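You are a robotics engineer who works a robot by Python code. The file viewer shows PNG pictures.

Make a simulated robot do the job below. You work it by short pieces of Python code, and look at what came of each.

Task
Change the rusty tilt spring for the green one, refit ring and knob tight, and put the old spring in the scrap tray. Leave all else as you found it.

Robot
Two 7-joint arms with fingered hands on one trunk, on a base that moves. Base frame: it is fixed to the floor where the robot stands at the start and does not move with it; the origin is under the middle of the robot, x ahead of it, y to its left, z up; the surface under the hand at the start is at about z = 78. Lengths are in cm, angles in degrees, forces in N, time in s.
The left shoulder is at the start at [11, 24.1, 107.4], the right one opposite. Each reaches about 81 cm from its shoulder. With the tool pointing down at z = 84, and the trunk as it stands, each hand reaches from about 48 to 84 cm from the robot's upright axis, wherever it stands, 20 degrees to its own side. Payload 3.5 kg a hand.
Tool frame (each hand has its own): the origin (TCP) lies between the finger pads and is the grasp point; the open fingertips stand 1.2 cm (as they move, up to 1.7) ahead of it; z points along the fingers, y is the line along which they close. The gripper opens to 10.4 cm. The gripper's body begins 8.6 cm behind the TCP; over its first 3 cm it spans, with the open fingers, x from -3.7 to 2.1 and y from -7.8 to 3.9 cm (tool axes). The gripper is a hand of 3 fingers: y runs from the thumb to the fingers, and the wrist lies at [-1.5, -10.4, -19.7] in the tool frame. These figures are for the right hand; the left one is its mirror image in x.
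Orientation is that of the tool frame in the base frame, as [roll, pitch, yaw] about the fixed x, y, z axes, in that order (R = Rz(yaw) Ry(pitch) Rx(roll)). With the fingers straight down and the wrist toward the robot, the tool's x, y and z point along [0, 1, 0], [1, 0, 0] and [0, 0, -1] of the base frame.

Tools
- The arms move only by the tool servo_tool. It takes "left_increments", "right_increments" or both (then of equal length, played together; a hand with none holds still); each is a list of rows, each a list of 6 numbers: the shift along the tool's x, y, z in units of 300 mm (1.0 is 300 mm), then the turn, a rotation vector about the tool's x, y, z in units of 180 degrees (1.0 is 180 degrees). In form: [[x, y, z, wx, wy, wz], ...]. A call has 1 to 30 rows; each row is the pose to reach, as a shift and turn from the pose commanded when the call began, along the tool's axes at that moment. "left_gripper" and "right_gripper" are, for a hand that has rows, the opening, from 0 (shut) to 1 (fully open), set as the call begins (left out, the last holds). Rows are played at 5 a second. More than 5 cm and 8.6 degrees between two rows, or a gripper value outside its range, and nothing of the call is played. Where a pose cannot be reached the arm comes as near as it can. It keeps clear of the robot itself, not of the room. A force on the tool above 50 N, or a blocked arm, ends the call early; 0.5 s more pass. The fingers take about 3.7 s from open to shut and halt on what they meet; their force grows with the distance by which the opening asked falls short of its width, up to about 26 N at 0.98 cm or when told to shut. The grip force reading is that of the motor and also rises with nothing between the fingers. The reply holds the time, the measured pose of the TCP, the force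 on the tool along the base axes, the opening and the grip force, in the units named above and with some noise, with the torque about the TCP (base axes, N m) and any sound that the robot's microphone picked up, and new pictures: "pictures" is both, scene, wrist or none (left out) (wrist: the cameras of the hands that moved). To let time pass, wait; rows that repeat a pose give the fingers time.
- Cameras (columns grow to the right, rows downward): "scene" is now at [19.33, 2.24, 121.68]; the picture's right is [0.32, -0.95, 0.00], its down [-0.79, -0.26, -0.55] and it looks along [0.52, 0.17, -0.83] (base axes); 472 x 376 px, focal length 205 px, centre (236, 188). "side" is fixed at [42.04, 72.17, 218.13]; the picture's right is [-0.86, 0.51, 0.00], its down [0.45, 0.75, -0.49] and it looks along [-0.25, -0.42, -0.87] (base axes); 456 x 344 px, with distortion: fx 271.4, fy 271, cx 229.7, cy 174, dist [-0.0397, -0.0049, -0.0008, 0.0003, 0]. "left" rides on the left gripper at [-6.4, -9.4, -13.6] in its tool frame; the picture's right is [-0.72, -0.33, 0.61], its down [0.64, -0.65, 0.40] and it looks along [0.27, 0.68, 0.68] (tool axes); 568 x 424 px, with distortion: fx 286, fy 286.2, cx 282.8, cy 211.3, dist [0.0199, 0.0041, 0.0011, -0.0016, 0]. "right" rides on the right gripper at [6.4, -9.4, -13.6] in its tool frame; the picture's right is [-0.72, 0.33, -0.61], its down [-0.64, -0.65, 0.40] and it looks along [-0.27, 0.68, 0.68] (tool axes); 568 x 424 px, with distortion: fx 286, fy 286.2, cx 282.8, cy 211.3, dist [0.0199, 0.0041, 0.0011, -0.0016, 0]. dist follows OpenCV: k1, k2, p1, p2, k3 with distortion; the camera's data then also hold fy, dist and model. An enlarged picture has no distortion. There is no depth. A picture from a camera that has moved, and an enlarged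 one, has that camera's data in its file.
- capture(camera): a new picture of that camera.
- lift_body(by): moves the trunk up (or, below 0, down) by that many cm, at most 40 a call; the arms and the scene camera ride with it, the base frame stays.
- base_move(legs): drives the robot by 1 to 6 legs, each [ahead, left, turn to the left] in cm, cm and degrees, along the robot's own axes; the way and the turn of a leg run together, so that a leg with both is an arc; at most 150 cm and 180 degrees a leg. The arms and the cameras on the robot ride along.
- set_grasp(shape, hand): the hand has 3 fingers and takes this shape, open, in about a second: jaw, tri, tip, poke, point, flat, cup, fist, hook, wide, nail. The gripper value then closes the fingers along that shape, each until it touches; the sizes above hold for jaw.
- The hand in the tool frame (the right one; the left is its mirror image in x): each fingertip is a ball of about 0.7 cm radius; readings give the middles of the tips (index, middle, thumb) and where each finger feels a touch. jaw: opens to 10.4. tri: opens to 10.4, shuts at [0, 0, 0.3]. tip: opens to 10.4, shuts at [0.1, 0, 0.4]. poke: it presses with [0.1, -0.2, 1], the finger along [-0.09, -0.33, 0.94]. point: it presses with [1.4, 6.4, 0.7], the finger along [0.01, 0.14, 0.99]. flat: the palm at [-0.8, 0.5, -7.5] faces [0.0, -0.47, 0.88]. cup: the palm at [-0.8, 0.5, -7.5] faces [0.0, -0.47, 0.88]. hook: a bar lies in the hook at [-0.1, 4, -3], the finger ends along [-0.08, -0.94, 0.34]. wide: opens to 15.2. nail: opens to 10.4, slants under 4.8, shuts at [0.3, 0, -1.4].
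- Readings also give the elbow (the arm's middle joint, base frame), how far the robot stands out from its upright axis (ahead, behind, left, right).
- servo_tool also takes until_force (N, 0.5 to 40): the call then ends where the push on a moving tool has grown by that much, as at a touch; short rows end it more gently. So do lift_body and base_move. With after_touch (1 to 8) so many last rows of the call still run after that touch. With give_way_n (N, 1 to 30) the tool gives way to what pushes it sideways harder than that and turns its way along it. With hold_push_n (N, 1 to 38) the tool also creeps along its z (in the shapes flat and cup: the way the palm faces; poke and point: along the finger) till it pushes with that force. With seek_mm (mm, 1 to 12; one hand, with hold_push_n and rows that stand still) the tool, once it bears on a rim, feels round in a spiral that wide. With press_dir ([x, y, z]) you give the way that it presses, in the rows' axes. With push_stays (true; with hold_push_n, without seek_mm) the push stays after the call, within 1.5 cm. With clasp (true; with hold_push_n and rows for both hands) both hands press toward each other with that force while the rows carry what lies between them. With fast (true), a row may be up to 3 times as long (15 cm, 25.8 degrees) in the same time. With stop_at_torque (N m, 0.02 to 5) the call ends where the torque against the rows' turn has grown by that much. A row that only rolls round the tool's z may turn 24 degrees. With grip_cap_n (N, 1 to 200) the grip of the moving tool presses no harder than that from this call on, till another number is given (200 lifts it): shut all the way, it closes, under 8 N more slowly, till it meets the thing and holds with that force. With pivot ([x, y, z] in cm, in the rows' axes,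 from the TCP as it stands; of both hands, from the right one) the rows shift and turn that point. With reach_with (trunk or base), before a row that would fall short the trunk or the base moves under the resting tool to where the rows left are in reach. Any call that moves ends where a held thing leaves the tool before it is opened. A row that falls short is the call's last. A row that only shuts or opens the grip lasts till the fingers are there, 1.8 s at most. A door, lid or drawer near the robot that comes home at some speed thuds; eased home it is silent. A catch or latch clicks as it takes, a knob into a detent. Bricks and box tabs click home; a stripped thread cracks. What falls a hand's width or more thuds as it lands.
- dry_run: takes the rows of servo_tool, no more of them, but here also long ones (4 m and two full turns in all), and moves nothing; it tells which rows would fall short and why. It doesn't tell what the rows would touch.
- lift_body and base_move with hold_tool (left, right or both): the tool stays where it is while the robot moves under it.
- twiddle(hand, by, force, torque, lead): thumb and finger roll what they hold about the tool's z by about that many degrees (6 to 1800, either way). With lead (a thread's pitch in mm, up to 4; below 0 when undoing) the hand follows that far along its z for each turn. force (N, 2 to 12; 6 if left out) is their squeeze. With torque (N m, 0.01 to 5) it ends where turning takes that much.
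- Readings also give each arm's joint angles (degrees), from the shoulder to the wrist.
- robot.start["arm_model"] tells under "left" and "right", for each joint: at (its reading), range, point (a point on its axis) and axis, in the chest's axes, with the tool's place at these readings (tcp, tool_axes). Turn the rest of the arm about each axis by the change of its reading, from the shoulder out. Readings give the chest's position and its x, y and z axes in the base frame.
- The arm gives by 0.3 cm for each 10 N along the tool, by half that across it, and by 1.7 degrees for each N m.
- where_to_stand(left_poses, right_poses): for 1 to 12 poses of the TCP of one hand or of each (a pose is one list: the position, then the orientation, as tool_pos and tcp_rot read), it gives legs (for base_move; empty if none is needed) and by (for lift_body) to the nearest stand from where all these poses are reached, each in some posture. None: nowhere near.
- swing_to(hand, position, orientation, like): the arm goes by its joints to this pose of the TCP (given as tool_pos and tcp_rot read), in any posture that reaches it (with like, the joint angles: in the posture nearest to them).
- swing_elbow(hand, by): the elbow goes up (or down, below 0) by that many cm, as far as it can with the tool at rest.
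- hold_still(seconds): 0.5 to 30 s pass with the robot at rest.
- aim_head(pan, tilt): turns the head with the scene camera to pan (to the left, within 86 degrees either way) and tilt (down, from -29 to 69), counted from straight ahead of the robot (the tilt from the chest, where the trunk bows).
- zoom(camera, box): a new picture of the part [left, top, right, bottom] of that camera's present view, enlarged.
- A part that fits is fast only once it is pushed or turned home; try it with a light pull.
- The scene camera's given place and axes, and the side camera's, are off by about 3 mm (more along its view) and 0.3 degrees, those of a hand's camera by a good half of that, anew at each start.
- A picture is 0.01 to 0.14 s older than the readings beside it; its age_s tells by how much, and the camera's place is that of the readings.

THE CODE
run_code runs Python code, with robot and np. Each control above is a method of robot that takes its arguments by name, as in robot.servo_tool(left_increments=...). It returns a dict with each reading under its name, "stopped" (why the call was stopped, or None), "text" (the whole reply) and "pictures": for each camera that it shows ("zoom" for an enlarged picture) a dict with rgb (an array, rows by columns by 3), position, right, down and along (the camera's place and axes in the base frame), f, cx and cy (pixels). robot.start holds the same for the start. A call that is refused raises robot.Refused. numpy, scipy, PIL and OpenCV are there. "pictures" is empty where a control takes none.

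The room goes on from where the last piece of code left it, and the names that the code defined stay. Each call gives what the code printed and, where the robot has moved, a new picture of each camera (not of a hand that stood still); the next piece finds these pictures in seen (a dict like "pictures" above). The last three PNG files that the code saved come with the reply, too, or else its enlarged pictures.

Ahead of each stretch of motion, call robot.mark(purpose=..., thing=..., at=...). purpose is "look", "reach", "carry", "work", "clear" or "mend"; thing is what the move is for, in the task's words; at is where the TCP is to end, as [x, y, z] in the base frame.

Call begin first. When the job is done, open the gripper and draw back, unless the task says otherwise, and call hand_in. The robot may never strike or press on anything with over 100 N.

Request:
begin()

```text
The code runs in /workdir/runs/start0.
time: 0.0
left_tool_pos: [45.06, 31.11, 100.91]
left_tcp_rot: [180.0, 0.1, 90.0]
left_contact_force: [0.1, 0.2, 0.2]
left_ft_torque: [0.02, 0.0, 0.06]
left_width: 10.38
left_gripper_force: 0.0
left_shape: jaw
left_fingertips: [[-0.57, 5.76, 0.25], [1.11, 5.92, 0.42], [0.0, -5.97, 0.23]]
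left_joint angles: [70.6, 62.5, -16.0, 133.3, 73.8, -111.1, 48.7]
left_elbow: [24.52, 50.29, 101.39]
right_tool_pos: [47.87, -7.31, 102.93]
right_tcp_rot: [180.0, 0.0, 90.1]
right_contact_force: [-0.4, 0.4, 0.5]
right_ft_torque: [0.0, 0.01, 0.02]
right_width: 10.37
right_gripper_force: 0.1
right_shape: jaw
right_fingertips: [[0.59, 5.84, 0.33], [-1.07, 5.8, 0.38], [-0.02, -5.93, 0.22]]
right_joint angles: [108.5, 24.3, -61.9, 119.9, -111.4, 114.7, -96.6]
right_elbow: [39.19, -34.15, 110.73]
trunk travel left (down, up): [-17.3, 58.1]
robot x, y, heading: [-0.13, 0.32, 0.2]
stands out: [55.4, 24.0, 58.1, 41.0]
chest position: [9.08, 0.01, 107.94]
chest axes: [[0.9679, 0.0, -0.2512], [0.0, 1.0, 0.0], [0.2512, 0.0, 0.9679]]
head pan, tilt: [18.5, 56.5]
at 0 s; pictures: scene, right, left, side
```

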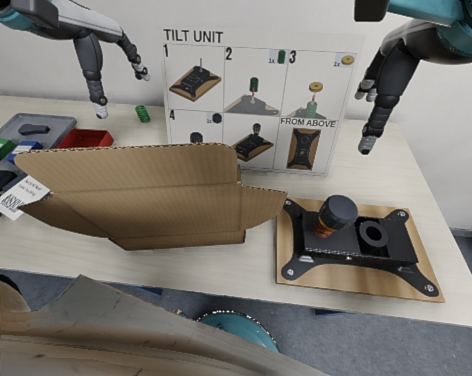

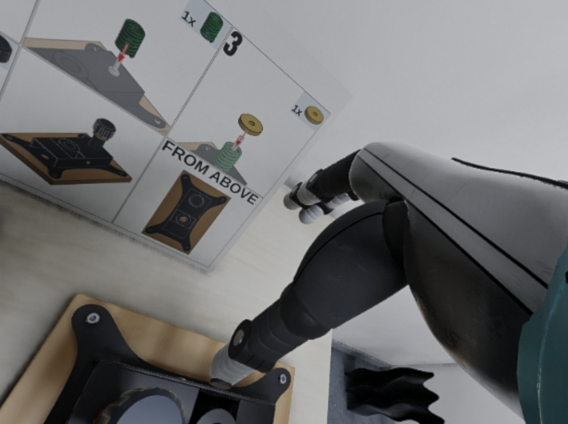

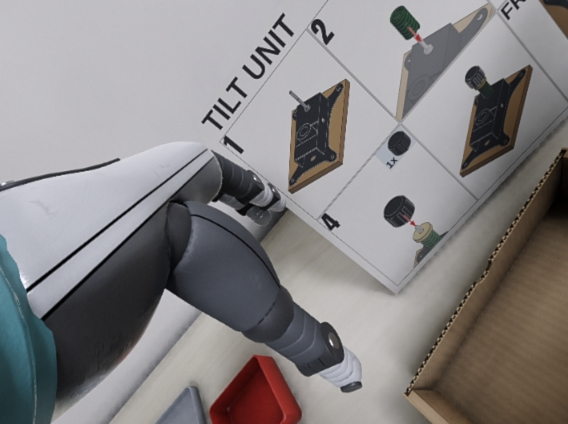

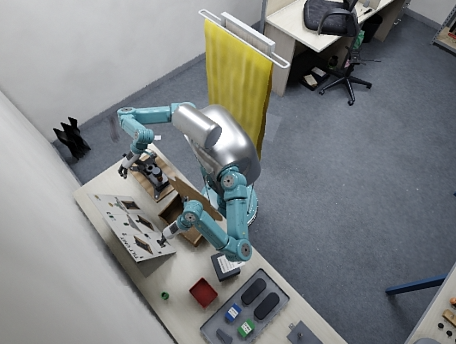

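```python
import cv2
from PIL import Image
def sv(name,p): Image.fromarray(np.asarray(p['rgb']).astype(np.uint8)).save(name)
print(robot.start.keys())
Z={}
for n,c,b in [('unit','scene',[265,170,455,320]),('board','scene',[150,15,370,190]),('sideL','side',[130,220,290,344])]:
    r=robot.zoom(camera=c,box=b); Z[n]=r['pictures']['zoom']; sv(n+'.png',Z[n]); print(r['text'], {k:v for k,v in Z[n].items() if k!='rgb'}, Z[n]['rgb'].shape)
```

```text
dict_keys(['stopped', 'text', 'time', 'left_tool_pos', 'left_tcp_rot', 'left_contact_force', 'left_ft_torque', 'left_width', 'left_gripper_force', 'left_shape', 'left_fingertips', 'left_joint angles', 'left_elbow', 'right_tool_pos', 'right_tcp_rot', 'right_contact_force', 'right_ft_torque', 'right_width', 'right_gripper_force', 'right_shape', 'right_fingertips', 'right_joint angles', 'right_elbow', 'trunk travel left (down, up)', 'robot x, y, heading', 'stands out', 'chest position', 'chest axes', 'head pan, tilt', 'pictures', 'arm_model'])
2.48 times; it has an f, cx and cy of its own {'position': array([ 19.33,   2.24, 121.68]), 'right': array([ 0.3171, -0.9484,  0.    ]), 'down': array([-0.791 , -0.2645, -0.5516]), 'along': array([ 0.5232,  0.1749, -0.8341]), 'f': 509.4, 'cx': -72.0, 'cy': 46.4, 'age_s': 0.128} (376, 472, 3)
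2.14 times; it has an f, cx and cy of its own {'position': array([ 19.33,   2.24, 121.68]), 'right': array([ 0.3171, -0.9484,  0.    ]), 'down': array([-0.791 , -0.2645, -0.5516]), 'along': array([ 0.5232,  0.1749, -0.8341]), 'f': 439.9, 'cx': 184.5, 'cy': 371.4, 'age_s': 0.128} (376, 472, 3)
2.70 times; it has an f, cx and cy of its own {'position': array([ 42.04,  72.17, 218.13]), 'right': array([-0.8595,  0.5112,  0.    ]), 'down': array([ 0.4466,  0.7509, -0.4866]), 'along': array([-0.2487, -0.4182, -0.8736]), 'f': 731.8, 'cx': 282.9, 'cy': -124.5, 'age_s': 0.111} (347, 456, 3)
at 0 s; pictures: unit.png, board.png, sideL.png
```

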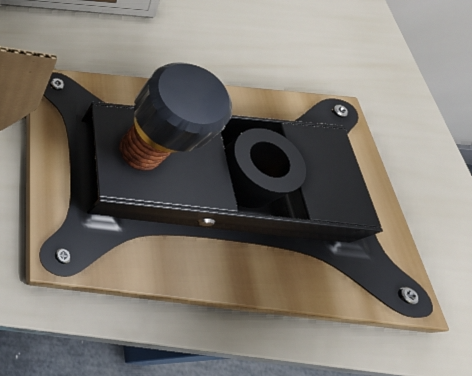

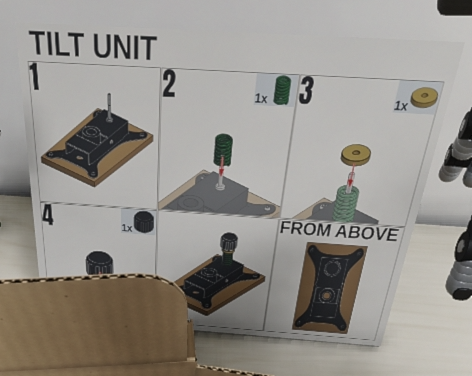

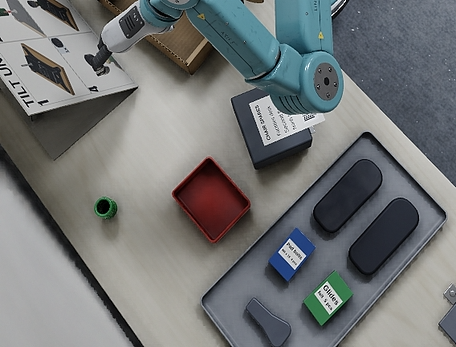

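```python
for n,c,b in [('knob','scene',[295,180,375,250]),('gs','scene',[50,85,170,175]),('sideR','side',[105,130,205,215])]:
    r=robot.zoom(camera=c,box=b); Z[n]=r['pictures']['zoom']; 
    im=Image.fromarray(Z[n]['rgb']); im.resize((im.width*2,im.height*2),Image.LANCZOS).save(n+'.png'); print(r['text'], {k:v for k,v in Z[n].items() if k!='rgb'}, Z[n]['rgb'].shape)
print(robot.start['arm_model'])
```

```text
5.37 times; it has an f, cx and cy of its own {'position': array([ 19.33,   2.24, 121.68]), 'right': array([ 0.3171, -0.9484,  0.    ]), 'down': array([-0.791 , -0.2645, -0.5516]), 'along': array([ 0.5232,  0.1749, -0.8341]), 'f': 1101.4, 'cx': -295.8, 'cy': 43.0, 'age_s': 0.128} (376, 472, 3)
3.93 times; it has an f, cx and cy of its own {'position': array([ 19.33,   2.24, 121.68]), 'right': array([ 0.3171, -0.9484,  0.    ]), 'down': array([-0.791 , -0.2645, -0.5516]), 'along': array([ 0.5232,  0.1749, -0.8341]), 'f': 806.5, 'cx': 731.6, 'cy': 416.1, 'age_s': 0.128} (376, 472, 3)
4.03 times; it has an f, cx and cy of its own {'position': array([ 42.04,  72.17, 218.13]), 'right': array([-0.8595,  0.5112,  0.    ]), 'down': array([ 0.4466,  0.7509, -0.4866]), 'along': array([-0.2487, -0.4182, -0.8736]), 'f': 1094.0, 'cx': 531.8, 'cy': 179.3, 'age_s': 0.111} (347, 456, 3)
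{'left': {'at': [70.56, 62.52, -15.99, 133.31, 73.76, -111.06, 48.73], 'range': [[-66.0, 170.0], [-23.0, 147.0], [-147.0, 147.0], [2.0, 144.0], [-164.0, 164.0], [-115.0, 115.0], [-172.0, 172.0]], 'point': [[2.0, 17.35, 0.0], [2.0, 24.05, 0.0], [5.94, 32.08, -1.39], [16.7, 50.44, -2.26], [19.61, 45.8, 5.33], [21.54, 32.53, 18.69], [25.85, 32.53, 15.27]], 'axis': [[0.0, -1.0, 0.0], [0.3329, 0.0, 0.943], [-0.4351, -0.8872, 0.1536], [0.7126, -0.4435, -0.5436], [-0.1021, 0.7011, -0.7058], [-0.4671, -0.6602, -0.5882], [-0.783, -0.0002, 0.6221]], 'slides': [False, False, False, False, False, False, False], 'tcp': [36.6, 31.02, 2.22], 'tool_axes': [[-0.0006, 1.0, -0.0004], [0.968, 0.0007, 0.2509], [0.2509, -0.0002, -0.968]]}, 'right': {'at': [108.54, 24.33, -61.89, 119.94, -111.41, 114.74, -96.65], 'range': [[-66.0, 170.0], [-23.0, 147.0], [-147.0, 147.0], [2.0, 144.0], [-164.0, 164.0], [-115.0, 115.0], [-172.0, 172.0]], 'point': [[2.0, -17.35, 0.0], [2.0, -24.05, 0.0], [9.82, -27.78, 2.62], [28.61, -34.17, 10.36], [28.71, -26.0, 14.94], [23.74, -8.93, 21.42], [28.04, -8.93, 18.0]], 'axis': [[0.0, -1.0, 0.0], [0.318, 0.0, -0.9481], [0.8639, -0.4119, 0.2898], [-0.4645, -0.4293, 0.7745], [-0.2625, 0.9021, 0.3426], [-0.6178, 0.1156, -0.7778], [0.783, 0.0001, -0.622]], 'slides': [False, False, False, False, False, False, False], 'tcp': [38.8, -7.41, 4.95], 'tool_axes': [[-0.0002, 1.0, 0.0], [0.968, 0.0002, 0.2511], [0.2511, 0.0, -0.968]]}}
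at 0 s; pictures: knob.png, gs.png, sideR.png
```

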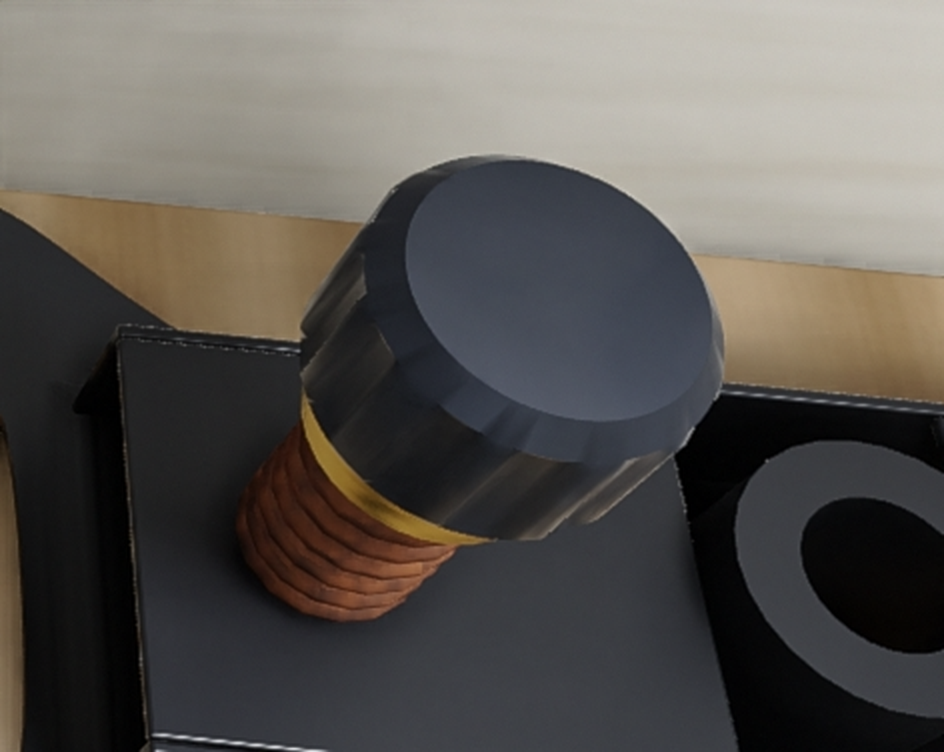

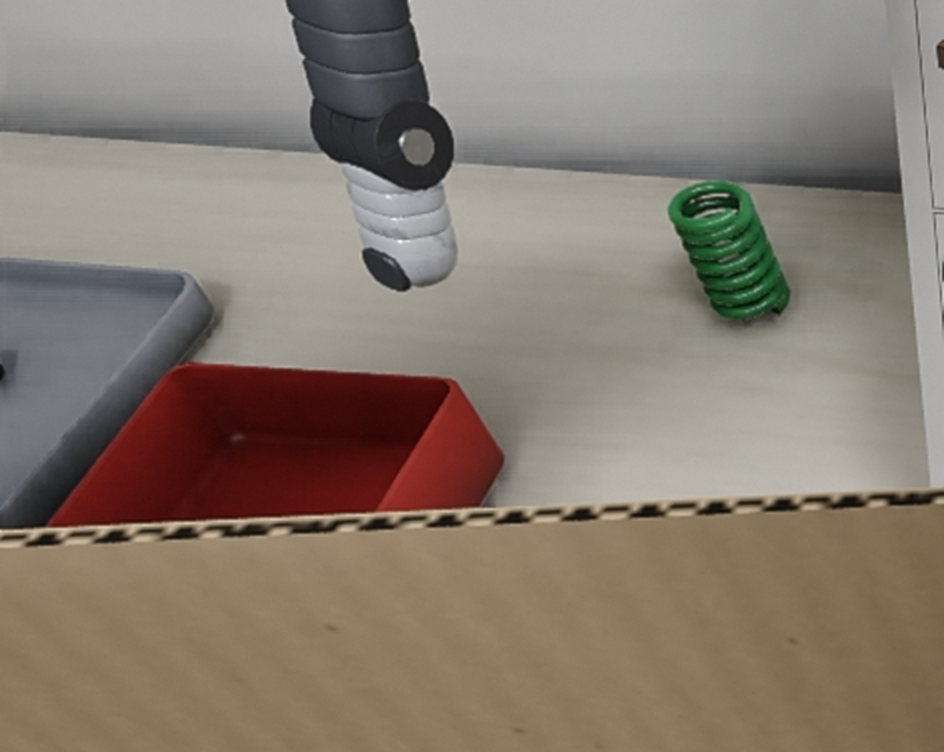

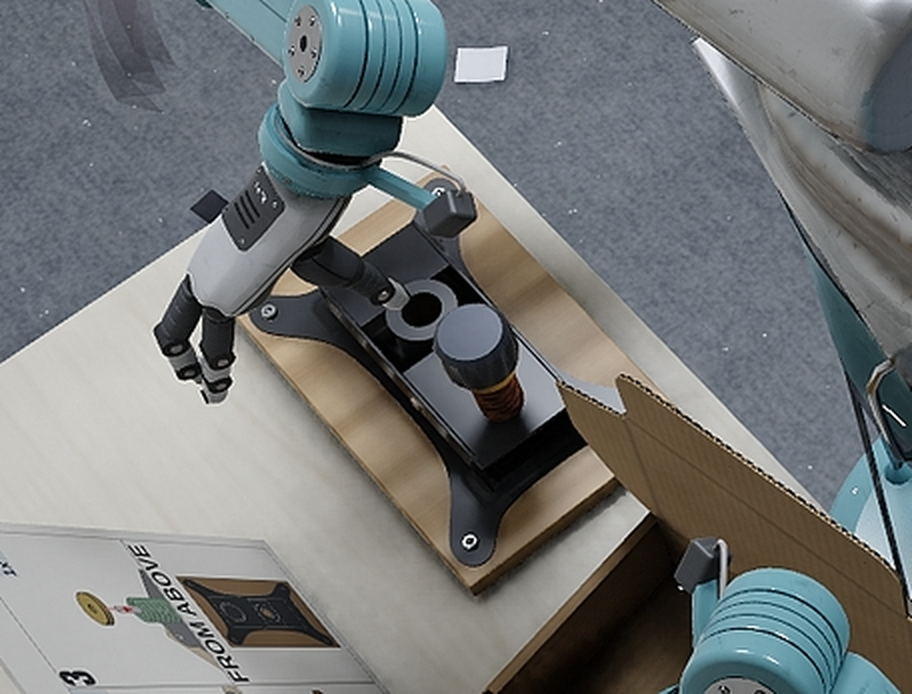

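```python
from scipy.spatial.transform import Rotation as Rot
np.set_printoptions(precision=2,suppress=True)
def ray(p,u,v):
    if p.get('dist') is not None:
        K=np.array([[p['f'],0,p['cx']],[0,p.get('fy',p['f']),p['cy']],[0,0,1.]])
        x,y=cv2.undistortPoints(np.array([[[u,v]]],float),K,np.array(p['dist'],float))[0,0]
    else: x=(u-p['cx'])/p['f']; y=(v-p['cy'])/p['f']
    d=x*np.array(p['right'])+y*np.array(p['down'])+np.array(p['along'])
    return np.array(p['position'],float), d/np.linalg.norm(d)
def onz(p,u,v,z):
    o,d=ray(p,u,v); return o+d*(z-o[2])/d[2]
def tri(*obs):
    A=np.zeros((3,3));b=np.zeros(3);rs=[ray(*o) for o in obs]
    for o,d in rs:
        M=np.eye(3)-np.outer(d,d);A+=M;b+=M@o
    x=np.linalg.solve(A,b)
    return x,[round(float(np.linalg.norm(np.cross(x-o,d))),2) for o,d in rs]
def proj(p,X):
    X=np.atleast_2d(np.array(X,float))-np.array(p['position'])
    c=np.stack([X@np.array(p['right']),X@np.array(p['down']),X@np.array(p['along'])],1)
    if p.get('dist') is not None:
        K=np.array([[p['f'],0,p['cx']],[0,p.get('fy',p['f']),p['cy']],[0,0,1.]])
        return cv2.projectPoints(c,np.zeros(3),np.zeros(3),K,np.array(p['dist'],float))[0][:,0]
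    return np.stack([p['cx']+p['f']*c[:,0]/c[:,2],p['cy']+p['f']*c[:,1]/c[:,2]],1)
S0=robot.start['pictures']
print('knob top',tri((Z['knob'],280,145),(Z['sideR'],235,166)))
print('green top',tri((Z['gs'],355.5,103),(Z['sideL'],104,207.5)))
print('green base',onz(Z['gs'],375,148,78))
print('screw far right',tri((Z['unit'],340,110),(Z['sideR'],134,156),(S0['right'],283,379)))
print('screw far left',tri((Z['unit'],57,83),(Z['sideR'],235,270.5),(S0['right'],93,318)))
print('screw near right',tri((Z['unit'],409,295),(Z['sideR'],220,95)))
for uv in [(207,157),(251,203),(213,244),(171,194)]: print('tray',onz(Z['sideL'],*uv,82))
print('tray corner',tri((Z['gs'],227,189),(Z['sideL'],171,194)))
print('tray corner',tri((Z['gs'],91,183),(Z['sideL'],213,244)))
print('board bottom right',tri((Z['board'],380,345),(S0['right'],209,272)))
print('board top right',tri((Z['board'],419,42),(S0['right'],352,96)))
for n,c,b in [('sideB','side',[80,160,240,290]),('sideC','side',[150,165,240,255]),('box','scene',[0,100,300,290])]:
    r=robot.zoom(camera=c,box=b); Z[n]=r['pictures']['zoom']; 
    im=Image.fromarray(Z[n]['rgb']); im.resize((im.width*2,im.height*2),Image.LANCZOS).save(n+'.png')
```

```text
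knob top (array([38.99, -8.89, 93.58]), [0.16, 0.16])
green top (array([62.19, 47.24, 82.89]), [0.15, 0.15])
green base [62.69 48.03 78.  ]
screw far right (array([ 50.66, -26.65,  80.15]), [0.12, 0.24, 0.14])
screw far left (array([45.15, -1.89, 80.72]), [0.24, 0.26, 0.02])
screw near right (array([ 35.77, -30.01,  80.27]), [0.28, 0.28])
tray [43.61 48.77 82.  ]
tray [40.62 59.14 82.  ]
tray [49.13 61.35 82.  ]
tray [51.71 50.9  82.  ]
tray corner (array([51.42, 51.09, 82.26]), [0.3, 0.3])
tray corner (array([48.97, 61.42, 81.91]), [0.18, 0.18])
board bottom right (array([57.19, -9.92, 79.07]), [0.11, 0.11])
board top right (array([ 28.94,   0.99, 119.26]), [0.75, 0.75])
at 0 s; pictures: sideB.png, sideC.png, box.png
```

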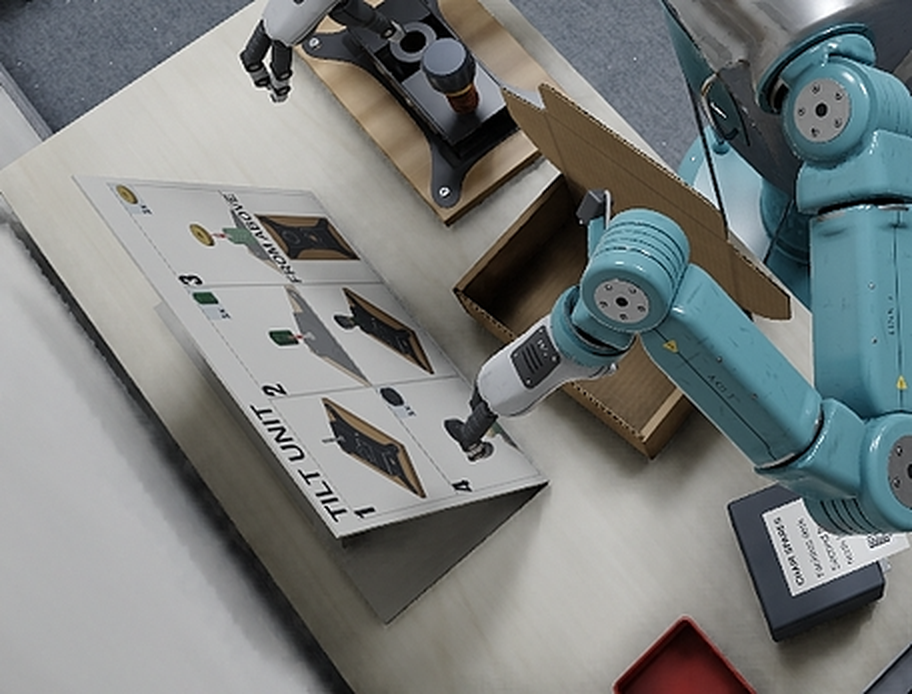

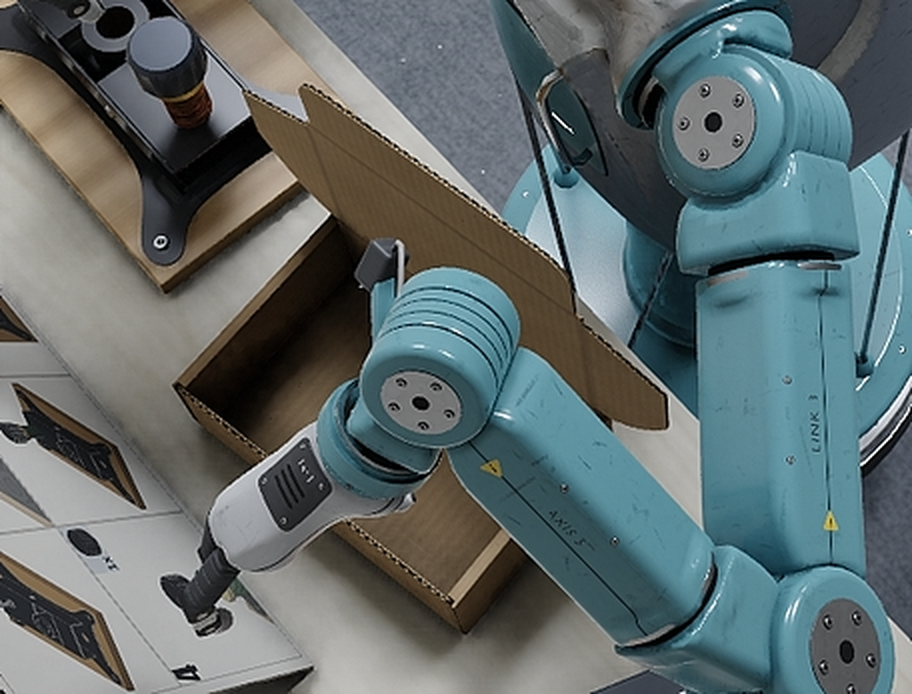

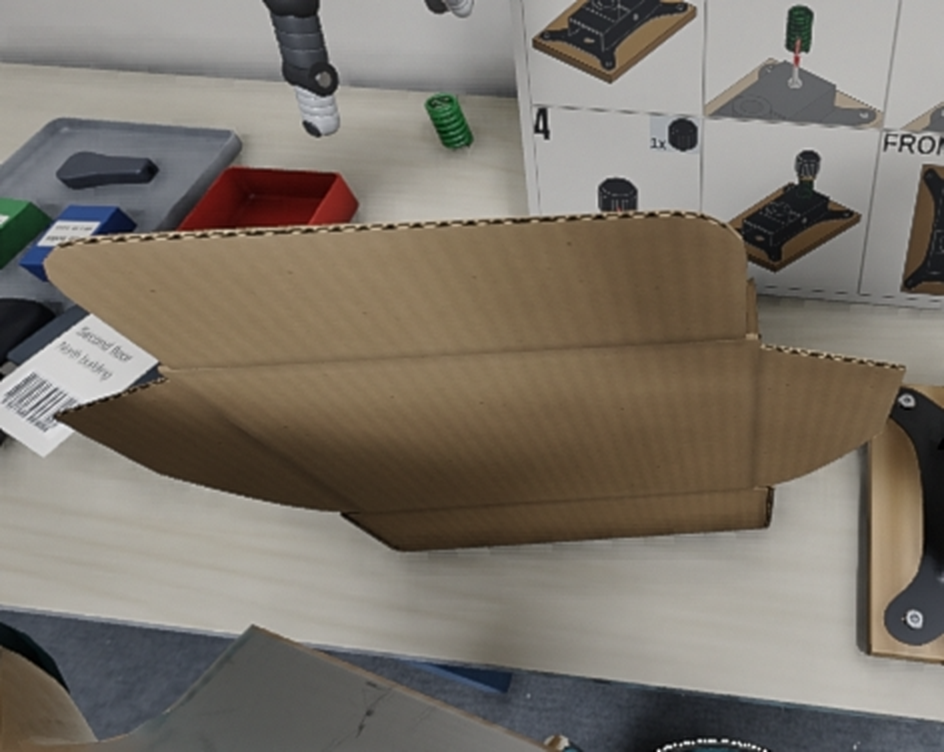

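```python
B=Z['box'];C=Z['sideC'];SB=Z['sideB']
print('flap tip right',tri((B,905/2,368/2),(C,245/2,92/2)))
print('flap inner right',tri((B,760/2,346/2),(C,306/2,120/2)))
print('lid top right',tri((B,715/2,215/2),(C,305/2,85/2)))
print('flap tip left',tri((B,55/2,415/2),(C,667/2,395/2)))
print('lid top left',tri((B,62/2,245/2),(C,565/2,270/2)))
print('hinge right',tri((B,772/2,488/2),(C,333/2,215/2)))
print('box front left top',tri((S0['left'],407,392),(C,455/2,605/2)))
print('box front right top',tri((S0['left'],563,150),(C,175/2,386/2)))
print('box near bottom',onz(B,768/2,527/2,78),onz(B,397/2,550/2,78))
print('board top left',tri((Z['board'],14,21),(SB,337/2,537/2)))
print('board top right',tri((Z['board'],464,41),(SB,75/2,177/2)))
print('board bot left',tri((S0['left'],397,294),(SB,547/2,482/2)))
print('board bot right',tri((Z['board'],380,345),(SB,313/2,191/2)))
print('board back left',onz(SB,387/2,624/2,78))
print('table edge',[onz(S0['scene'],*uv,78) for uv in [(0,268),(275,302),(470,323),(412,131),(460,250)]])
print('table',[onz(S0['side'],*uv,78) for uv in [(72,192),(152,143),(345,343),(178,343)]])
print('wood',[onz(Z['unit'],*uv,79.8) for uv in [(27,281),(449,330),(351,92),(40,71)]])
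print('spares box',[onz(Z['sideL'],*uv,82) for uv in [(231,98),(254,165),(312,138)]])
for n,c,b in [('rw','right',[40,280,300,424]),('man4','left',[340,100,568,300]),('man3','right',[150,0,350,200])]:
    r=robot.zoom(camera=c,box=b); Z[n]=r['pictures']['zoom']; 
    im=Image.fromarray(Z[n]['rgb']); im.resize((im.width*2,im.height*2),Image.LANCZOS).save(n+'.png')
```

```text
flap tip right (array([35.78,  0.21, 98.06]), [0.12, 0.12])
flap inner right (array([ 33.26,   5.89, 100.84]), [0.33, 0.33])
lid top right (array([ 32.87,   7.46, 107.66]), [0.22, 0.22])
flap tip left (array([22.36, 32.66, 98.42]), [0.13, 0.13])
lid top left (array([ 25.4 ,  25.9 , 107.35]), [0.18, 0.18])
hinge right (array([33.76,  5.01, 85.61]), [0.26, 0.26])
box front left top (array([39.09, 33.5 , 84.83]), [0.02, 0.02])
box front right top (array([48.69, 10.22, 84.07]), [0.04, 0.04])
box near bottom [33.72  5.2  78.  ] [24.26 28.52 78.  ]
board top left (array([ 63.32,  34.09, 104.99]), [0.27, 0.27])
board top right (array([ 72.13,  -6.95, 104.89]), [0.03, 0.03])
board bot left (array([48.89, 30.37, 77.66]), [0.27, 0.27])
board bot right (array([ 57.42, -10.22,  78.93]), [0.15, 0.15])
board back left [67.5  34.55 78.  ]
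table edge [array([13.08, 50.66, 78.  ]), array([24.84, -3.6 , 78.  ]), array([ 32.62, -37.21,  78.  ]), array([ 84.46, -34.04,  78.  ]), array([ 46.84, -38.82,  78.  ])]
table [array([ 86.67, -31.24,  78.  ]), array([ 32.97, -39.44,  78.  ]), array([  2.17, 105.99,  78.  ]), array([66.04, 67.47, 78.  ])]
wood [array([27.82, -2.81, 79.8 ]), array([ 34.27, -32.34,  79.8 ]), array([ 53.26, -27.92,  79.8 ]), array([46.32, -0.02, 79.8 ])]
spares box [array([35.12, 42.03, 82.  ]), array([37.18, 54.12, 82.  ]), array([26.11, 55.48, 82.  ])]
at 0 s; pictures: rw.png, man4.png, man3.png
```

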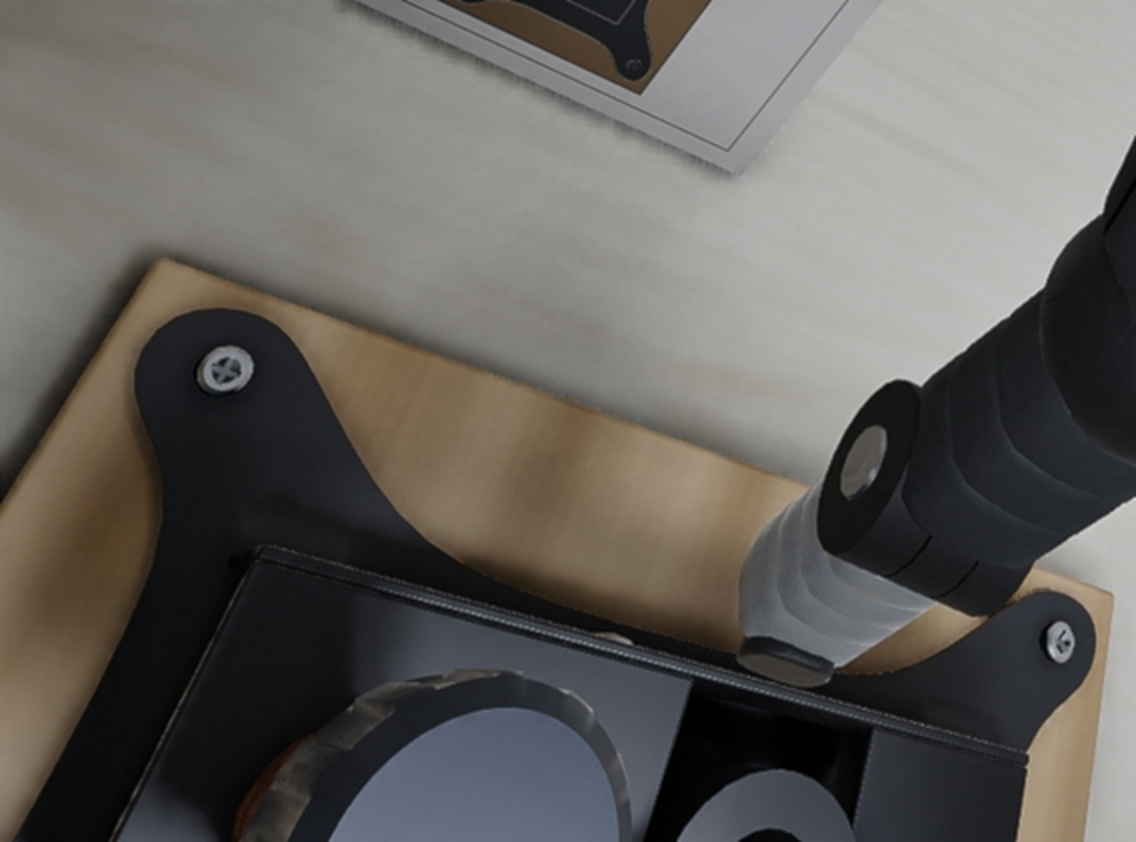

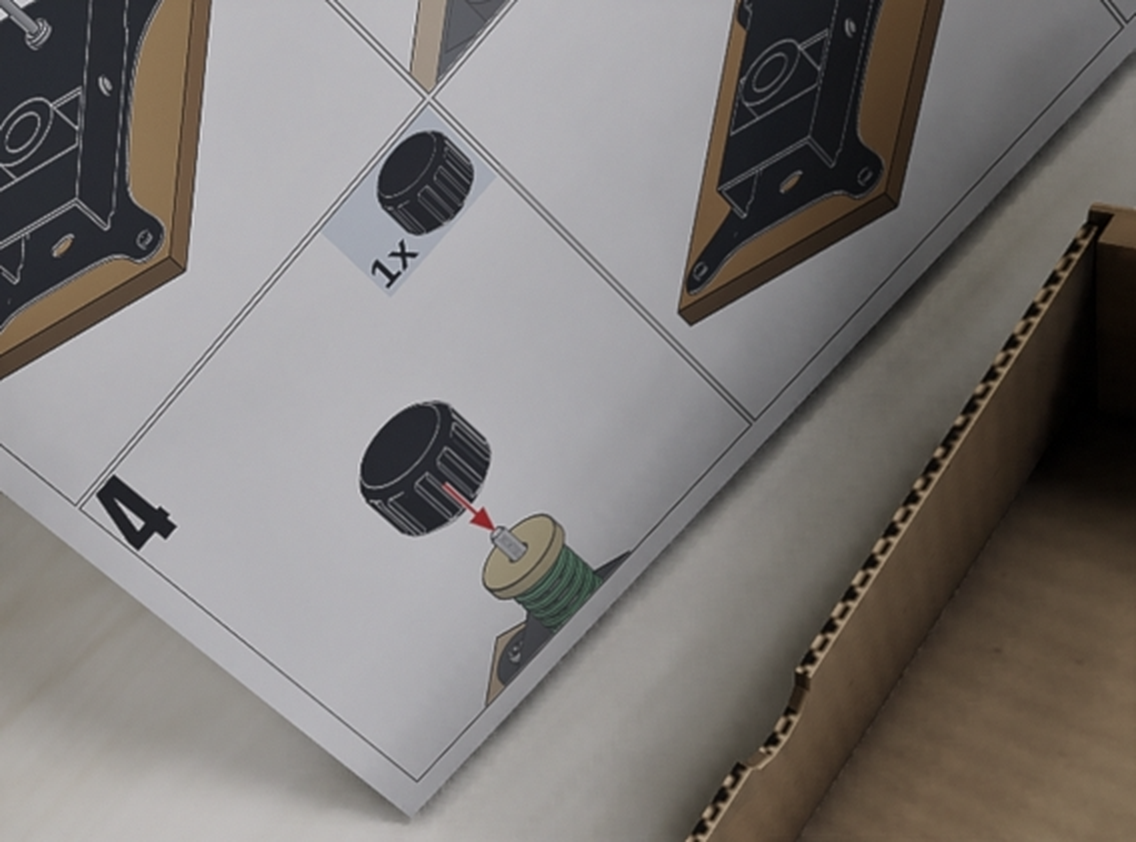

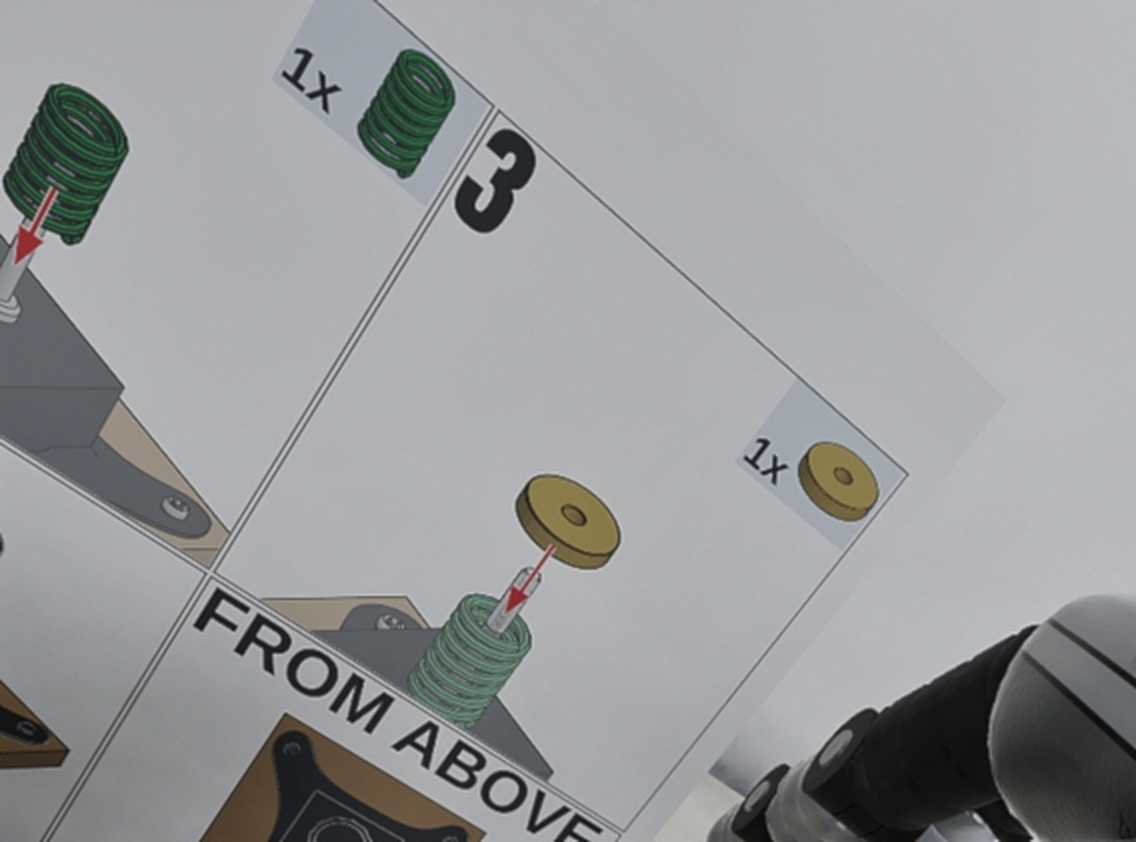

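```python
def Rm(rpy): return Rot.from_euler('xyz',rpy,degrees=True).as_matrix()
def down(psi): return Rm([180,0,psi])
def rel(p0,R0,p,R):
    return list(R0.T@(np.array(p,float)-p0)/30)+list(Rot.from_matrix(R0.T@R).as_rotvec()/np.pi)
st=robot.start
cmd={h:[np.array(st[h+'_tool_pos'],float),Rm(st[h+'_tcp_rot'])] for h in ('left','right')}
def dry(h,poses):
    rows=[rel(*cmd[h],p,R) for p,R in poses]
    r=robot.dry_run(**{h+'_increments':rows}); print(r['text']); return r
K=np.array([39.0,-8.9])
r=dry('right',[([*K,100],down(100)),([*K,92],down(100)),([*K,92],down(150)),([*K,92],down(200)),([*K,92],down(250))])
print(r.keys())
r=dry('right',[([*K,100],down(100)),([*K,92],down(100))])
r=dry('left',[([*K,102],down(0)),([*K,87.5],down(0))])
r=dry('left',[([62.3,47.4,95],down(100)),([62.3,47.4,81.5],down(100))])
print(robot.where_to_stand(right_poses=[[*K,92,180,0,a] for a in (100,150,200,250)])['text'])
print(robot.where_to_stand(right_poses=[[*K,92,180,0,a] for a in (100,150,200,250,280)],left_poses=[[*K,87.5,180,0,-20],[62.3,47.4,81.5,180,0,100],[46.2,55.1,82,180,0,100]])['text'])
```

```text
right hand would fall short: row 2, 3, 4, 5 (row 2: joint 4 at its end (1 is at the shoulder); short by 5.1 cm and 0.0 degrees; another posture of the arm reaches the last pose; with reach_with the robot looks for a place from which the rows are in reach)
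right fingertips at the last pose, as now bent (base frame): [[33.3, -7.6, 91.7], [33.8, -5.9, 91.6], [44.5, -11.0, 91.8]]
dict_keys(['stopped', 'text', 'right hand would fall short', 'right fingertips at the last pose, as now bent (base frame)', 'pictures'])
right hand would fall short: row 2 (row 2: joint 4 at its end (1 is at the shoulder); short by 5.1 cm and 0.0 degrees; the last pose is in reach with the trunk moved by 10.0 cm; with reach_with the robot looks for a place from which the rows are in reach)
right fingertips at the last pose, as now bent (base frame): [[44.6, -7.4, 91.7], [45.0, -9.1, 91.6], [33.2, -10.0, 91.8]]
left hand would fall short: row 1, 2 (row 1: the arm would meet the other arm; short by 3.8 cm and 9.0 degrees; another posture of the arm reaches the last pose; with reach_with the robot looks for a place from which the rows are in reach)
left fingertips at the last pose, as now bent (base frame): [[38.4, -14.8, 87.1], [40.1, -14.9, 87.0], [39.0, -3.1, 87.2]]
every row is in reach
left fingertips at the last pose, as now bent (base frame): [[68.1, 47.8, 81.2], [67.9, 49.5, 81.1], [56.4, 46.3, 81.3]]
legs: []
by: 10.0
legs: [[0.0, 7.5, 0.0], [0.0, 0.0, -15.0]]
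by: 0.0
at 0 s; pictures: scene, side
```

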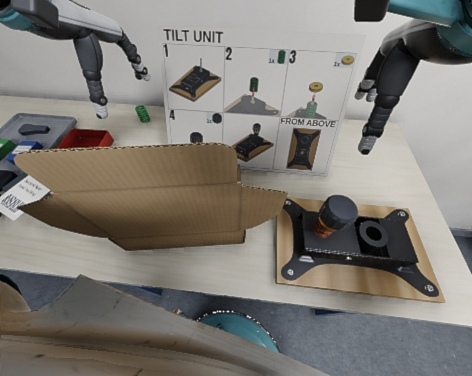

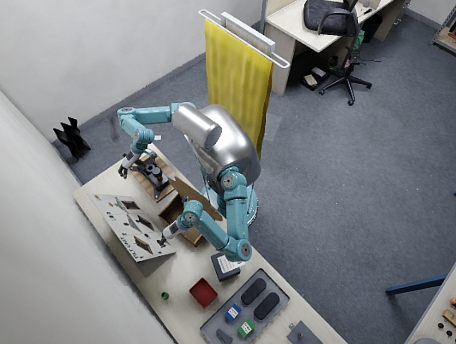

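```python
from scipy.optimize import least_squares
AM=robot.start['arm_model']
def fk(h,q,chest):
    m=AM[h]; R=np.eye(3); t=np.zeros(3); pts=[]
    for i in range(7):
        p=np.array(m['point'][i]); a=np.array(m['axis'][i]); a=a/np.linalg.norm(a)
        pts.append(R@p+t)
        Ri=cv2.Rodrigues(a*np.radians(q[i]-m['at'][i]))[0]
        t=R@(p-Ri@p)+t; R=R@Ri
    cp,cR=chest
    return cR@(R@np.array(m['tcp'])+t)+cp, cR@R@np.array(m['tool_axes']).T, np.array(pts)@cR.T+cp
def chest_of(r): return np.array(r['chest position'],float),np.array(r['chest axes'],float).T
ch0=chest_of(st)
print(fk('right',st['right_joint angles'],ch0))
def ik(h,p,R,q0,chest,w=0.003):
    lo,hi=np.array(AM[h]['range']).T
    q0=np.clip(np.array(q0,float),lo+.01,hi-.01)
    def f(q):
        P,RR,_=fk(h,q,chest)
        return np.r_[P-p,30*cv2.Rodrigues(R.T@RR)[0][:,0],w*(q-q0)]
    s=least_squares(f,q0,bounds=(lo,hi),max_nfev=60)
    return s.x,np.linalg.norm(s.fun[:6])
# probe trunk model
for z in (130,150,170):
  for x in (75,80,84,88):
    print(x,z,robot.where_to_stand(right_poses=[[x-5,-24,z-19.7,180,0,90]])['text'].replace('\n',' '))
```

```text
(array([ 47.88,  -7.37, 102.96]), array([[ 0.,  1., -0.],
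       [ 1., -0.,  0.],
       [ 0., -0., -1.]]), array([[ 11.02, -17.34, 107.44],
       [ 11.02, -24.04, 107.44],
       [ 19.25, -27.77, 108.  ],
       [ 39.38, -34.14, 110.76],
       [ 40.63, -25.97, 115.17],
       [ 37.46,  -8.9 , 122.69],
       [ 40.76,  -8.9 , 118.3 ]]))
75 130 legs: [[7.5, 0.0, 0.0]] by: 0.0
80 130 legs: [[7.5, 0.0, 0.0], [0.0, 0.0, 15.0]] by: 0.0
84 130 legs: [[7.5, 0.0, 0.0], [0.0, 0.0, 30.0]] by: 0.0
88 130 legs: [[15.0, -7.5, 0.0], [0.0, 0.0, 15.0]] by: 10.0
75 150 legs: [[7.5, 0.0, 0.0], [0.0, 0.0, 15.0]] by: 20.0
80 150 legs: [[7.5, -7.5, 0.0], [0.0, 0.0, 30.0]] by: 20.0
84 150 legs: [[15.0, -15.0, 0.0], [0.0, 0.0, 30.0]] by: 20.0
88 150 legs: [[15.0, -15.0, 0.0], [0.0, 0.0, 30.0]] by: 30.0
75 170 legs: [[7.5, 0.0, 0.0], [0.0, 0.0, 15.0]] by: 50.0
80 170 legs: [[7.5, 0.0, 0.0], [0.0, 0.0, 30.0]] by: 50.0
84 170 legs: [[7.5, -7.5, 0.0], [0.0, 0.0, 60.0]] by: 40.0
88 170 legs: [[7.5, -7.5, 0.0], [0.0, 0.0, 60.0]] by: 50.0
at 0 s; pictures: scene, side
```

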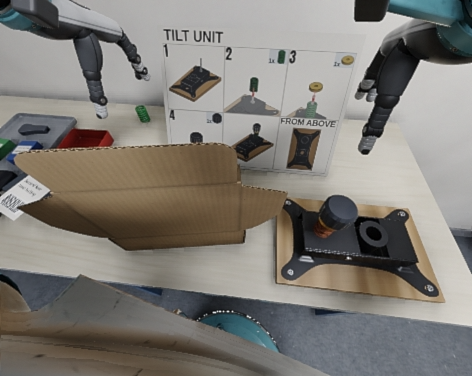

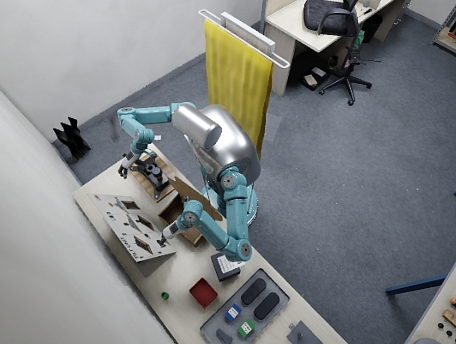

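```python
def quad(a,b,c,d,n=20):
    a,b,c,d=map(np.array,(a,b,c,d)); s=np.linspace(0,1,n)
    return np.array([(a*(1-u)+b*u)*(1-v)+(d*(1-u)+c*u)*v for u in s for v in s])
LID=np.vstack([quad([33.7,5.1,85],[24.3,28.5,85],[24.3,28.5,107.6],[33.6,5.6,107.6]),
               quad([33.7,5.1,85],[35.2,1.5,91],[35.8,0.2,98.1],[33.4,5.6,100.8],8),
               quad([24.3,28.5,85],[23,31.5,91],[22.4,32.7,98.4],[24.3,28.5,100.8],8)])
MAN=quad([48.9,30.4,78],[57.3,-10.1,78],[72.1,-7,105],[63.3,34.1,105],30)
def segd(a,b,P):
    d=b-a; t=np.clip((P-a)@d/(d@d),0,1); return np.linalg.norm(P-(a+t[:,None]*d),axis=1).min()
def clear(h,q,chest,OB=LID):
    P,R,pts=fk(h,q,chest); s=1 if h=='right' else -1
    cam=P+R@[6.4*s,-9.4,-13.6]; kn=P+R@[0,1,-9]
    return np.array([segd(pts[1],pts[3],OB),segd(pts[3],pts[5],OB),segd(pts[5],kn,OB),segd(cam,cam+.01,OB),segd(P+R@[0,-5,0],P+R@[0,-4,-8],OB)])
for name,ch in [('up10',(np.array([0,0,118.]),np.eye(3))),('up15',(np.array([0,0,123.]),np.eye(3))),('up20',(np.array([0,0,128.]),np.eye(3))),('bow15',(ch0[0]+[0,0,15],ch0[1])),('bow22',(ch0[0]+[0,0,22],ch0[1]))]:
    print(name)
    q=st['right_joint angles']
    for a in range(90,301,10):
        q,e=ik('right',np.array([*K,92]),down(a),q,ch)
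        if a%30==0: print('  R',a,q.round(0),round(e,2),clear('right',q,ch).round(0))
    q=st['left_joint angles']
    q,e=ik('left',np.array([62.3,47.4,81.5]),down(110),q,ch); print('  L green',q.round(0),round(e,2))
    q=st['left_joint angles']
    for a in range(90,-61,-10):
        q,e=ik('left',np.array([*K,87.5]),down(a),q,ch)
        if a%30==0: print('  L',a,q.round(0),round(e,2),clear('left',q,ch).round(0),fk('left',q,ch)[2][3])
```

```text
up10
  R 90 [  75.   34.  -89.  128. -141.   94.  -88.] 0.0 [41. 17. 10.  9.  9.]
  R 120 [  78.   44.  -90.  128. -134.   68. -119.] 0.0 [44. 21. 10. 14. 11.]
  R 150 [  81.   48.  -92.  120. -110.   50. -163.] 0.0 [44. 23.  9. 17. 13.]
  R 180 [ 122.   25. -147.  121.  -99.    3. -172.] 6.0 [43. 22.  7. 19. 12.]
  R 210 [ 118.   14. -147.   97. -164.  -39. -123.] 8.69 [40. 21.  5. 17.  9.]
  R 240 [ 123.    2. -147.   93. -164.  -54. -134.] 13.24 [38. 18.  6. 16.  3.]
  R 270 [ 142.  -18. -147.  105. -164.  -55. -152.] 16.55 [38. 12.  8. 14.  4.]
  R 300 [ 152.  -23. -147.  111. -164.  -56. -172.] 18.52 [39. 13. 11. 14.  6.]
  L green [ 57.  35. -42.  37.  42. -48.  18.] 0.01
  L 90 [  55.   -3.  -78.   98.   17. -103.   81.] 0.0 [ 1.  1.  9. 17.  9.] [ 26.81  19.87 101.13]
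  L 60 [ 57.   7. -78. 103.  28. -83.  57.] 0.0 [ 0.  1.  7. 13.  7.] [ 27.8   25.   102.16]
  L 30 [ 61.  13. -78. 100.  49. -65.  24.] 0.0 [0. 0. 5. 9. 6.] [ 28.61  27.94 104.05]
  L 0 [ 63.  11. -76.  88.  76. -62. -21.] 0.0 [1. 4. 7. 3. 6.] [ 29.25  27.08 105.13]
  L -30 [ 65.   2. -72.  69.  93. -76. -61.] 0.0 [0. 3. 9. 4. 8.] [ 29.84  22.54 106.16]
  L -60 [ 70. -12. -73.  43.  99. -94. -97.] 0.0 [ 1.  1. 10.  9. 10.] [ 29.56  15.27 109.02]
up15
  R 90 [  71.   33.  -94.  125. -149.   90.  -87.] 0.0 [42. 17. 10.  9.  9.]
  R 120 [  75.   43.  -97.  125. -142.   63. -116.] 0.0 [45. 21. 10. 14. 11.]
  R 150 [  82.   46. -103.  117. -116.   40. -159.] 0.0 [46. 23.  9. 17. 13.]
  R 180 [ 114.   24. -147.  115. -104.    2. -172.] 4.94 [44. 22.  7. 19. 12.]
  R 210 [ 113.   18. -147.  118. -125.    0. -172.] 12.07 [43. 20.  7. 19. 10.]
  R 240 [ 115.    4. -147.   92. -164.  -47. -140.] 14.56 [39. 19.  6. 16.  4.]
  R 270 [ 140.  -21. -147.  108. -164.  -46. -152.] 18.02 [40. 13. 10. 14.  5.]
  R 300 [ 148.  -23. -147.  114. -164.  -48. -172.] 20.14 [42. 15. 13. 15.  6.]
  L green [ 61.  26. -42.  13.  48. -35.   5.] 0.2
  L 90 [ 49.  -2. -80.  93.  11. -97.  81.] 0.0 [ 3.  3.  9. 17.  9.] [ 24.99  20.15 103.67]
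  L 60 [ 53.   8. -82.  99.  23. -77.  58.] 0.0 [ 1.  0.  7. 13.  7.] [ 26.53  25.23 105.26]
  L 30 [ 59.  13. -84.  95.  46. -57.  25.] 0.0 [2. 0. 5. 9. 6.] [ 27.98  27.96 107.92]
  L 0 [ 62.  11. -82.  83.  77. -54. -24.] 0.0 [3. 4. 7. 3. 6.] [ 28.82  26.89 109.21]
  L -30 [ 63.   1. -78.  63.  95. -71. -67.] 0.0 [3. 3. 9. 4. 8.] [ 29.25  21.99 109.92]
  L -60 [  68.  -15.  -78.   33.  100.  -90. -105.] 0.0 [ 6.  4. 10.  9. 10.] [ 28.48  13.43 112.81]
up20
  R 90 [  66.   33.  -98.  120. -156.   85.  -85.] 0.0 [43. 17. 10.  9.  9.]
  R 120 [  72.   41. -104.  120. -150.   57. -112.] 0.0 [46. 21. 10. 14. 11.]
  R 150 [  85.   41. -117.  112. -125.   29. -150.] 0.0 [47. 23.  9. 17. 13.]
  R 180 [ 106.   23. -147.  109. -109.    1. -172.] 4.17 [45. 23.  7. 19. 12.]
  R 210 [ 100.   17. -147.   91. -164.  -30. -136.] 8.47 [43. 22.  6. 19. 11.]
  R 240 [ 103.    8. -147.   87. -164.  -42. -148.] 15.53 [41. 20.  5. 16.  6.]
  R 270 [ 136.  -23. -147.  111. -164.  -38. -152.] 19.8 [42. 15. 12. 15.  6.]
  R 300 [ 143.  -23. -147.  117. -164.  -40. -172.] 22.13 [44. 18. 15. 17.  8.]
  L green [ 57.  24. -42.  12.  49. -28.   5.] 2.06
  L 90 [ 44.  -2. -81.  87.   6. -90.  81.] 0.0 [ 4.  4.  9. 17.  9.] [ 23.12  20.06 106.65]
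  L 60 [ 49.   7. -84.  93.  19. -70.  58.] 0.0 [ 1.  1.  7. 13.  7.] [ 25.11  25.02 108.44]
  L 30 [ 57.  12. -89.  89.  43. -49.  25.] 0.0 [5. 0. 5. 9. 6.] [ 27.34  27.41 111.74]
  L 0 [ 60.   9. -88.  76.  79. -47. -29.] 0.0 [6. 4. 7. 3. 6.] [ 28.3   26.03 113.1 ]
  L -30 [ 61.  -1. -82.  55.  97. -66. -75.] 0.0 [6. 5. 9. 4. 8.] [ 28.41  20.6  113.56]
  L -60 [  65.  -23.  -86.   14.  105.  -87. -118.] 0.48 [11.  6.  9.  8. 10.] [ 26.33   9.63 117.14]
bow15
  R 90 [  79.   32.  -95.  141. -154.  106.  -78.] 0.0 [38. 17. 10.  9.  9.]
  R 120 [  85.   45. -100.  143. -152.   76. -105.] 0.0 [40. 21. 10. 14. 11.]
  R 150 [  95.   51. -106.  137. -134.   48. -141.] 0.0 [40. 23.  9. 17. 13.]
  R 180 [ 131.   29. -147.  127. -105.    6. -172.] 0.98 [40. 24.  9. 20. 13.]
  R 210 [ 131.   18. -147.  129. -122.    3. -172.] 7.94 [39. 20.  6. 19. 10.]
  R 240 [ 144.   -5. -147.  116. -164.  -33. -135.] 10.13 [38. 17.  7. 17.  5.]
  R 270 [ 154.  -22. -147.  115. -164.  -44. -154.] 11.46 [36. 13.  8. 16.  3.]
  R 300 [ 161.  -23. -147.  119. -164.  -47. -172.] 13.9 [37. 14. 11. 17.  4.]
  L green [ 47.  48. -34.  70.  36. -51.  33.] 0.0
  L 90 [  57.   -3.  -85.  107.    5. -111.   87.] 0.0 [ 0.  1.  9. 17.  9.] [ 31.39  19.63 100.47]
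  L 60 [ 63.   7. -87. 114.  16. -90.  67.] 0.0 [ 1.  0.  7. 13.  7.] [ 33.76  25.04 102.45]
  L 30 [ 71.  15. -89. 113.  34. -66.  41.] 0.0 [5. 2. 5. 9. 6.] [ 35.99  28.84 105.98]
  L 0 [ 79.  15. -91. 104.  64. -51.  -0.] 0.0 [7. 6. 7. 3. 6.] [ 37.8   29.32 109.3 ]
  L -30 [ 79.  10. -88.  90.  91. -60. -47.] 0.0 [ 7. 10.  9.  4.  8.] [ 38.33  26.33 109.53]
  L -60 [ 80.  -1. -87.  73. 102. -79. -81.] 0.0 [ 7. 10. 10.  9. 10.] [ 38.55  20.88 110.22]
bow22
  R 90 [  78.   31. -108.  133. -164.   96.  -72.] 0.0 [41. 17. 10.  9.  9.]
  R 120 [  74.   44. -102.  134. -164.   70. -107.] 0.25 [43. 21. 10. 14. 11.]
  R 150 [  87.   48. -112.  129. -148.   41. -137.] 0.0 [43. 23.  9. 17. 13.]
  R 180 [ 118.   28. -147.  118. -121.    3. -164.] 0.0 [43. 24.  9. 20. 14.]
  R 210 [ 118.   19. -147.  121. -130.    4. -172.] 7.08 [42. 21.  6. 19. 10.]
  R 240 [ 125.    3. -147.  126. -139.    4. -172.] 13.81 [40. 17.  9. 18.  7.]
  R 270 [ 148.  -23. -147.  117. -164.  -33. -154.] 14.27 [40. 15.  9. 16.  3.]
  R 300 [ 154.  -23. -147.  122. -164.  -36. -172.] 17.13 [41. 17. 13. 18.  5.]
  L green [ 47.  41. -37.  55.  35. -40.  30.] 0.01
  L 90 [ 49.  -1. -86.  98.  -3. -99.  86.] 0.0 [ 1.  0.  9. 17.  9.] [ 28.19  20.49 104.74]
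  L 60 [ 56.   8. -90. 105.   8. -79.  67.] 0.0 [ 4.  1.  7. 13.  7.] [ 31.18  25.61 106.88]
  L 30 [ 67.  14. -95. 104.  27. -56.  41.] 0.0 [8. 1. 5. 9. 6.] [ 34.5   28.64 110.86]
  L 0 [  79.   13. -104.   96.   63.  -38.   -1.] 0.0 [13.  7.  7.  3.  6.] [ 37.81  28.02 115.88]
  L -30 [ 77.   7. -98.  81.  95. -51. -56.] 0.0 [12. 10.  9.  4.  8.] [ 37.75  25.05 115.23]
  L -60 [ 77.  -4. -95.  62. 105. -72. -91.] 0.0 [11. 10. 10.  9. 10.] [ 37.46  19.23 115.48]
at 0 s; pictures: none, as the robot has not moved
```

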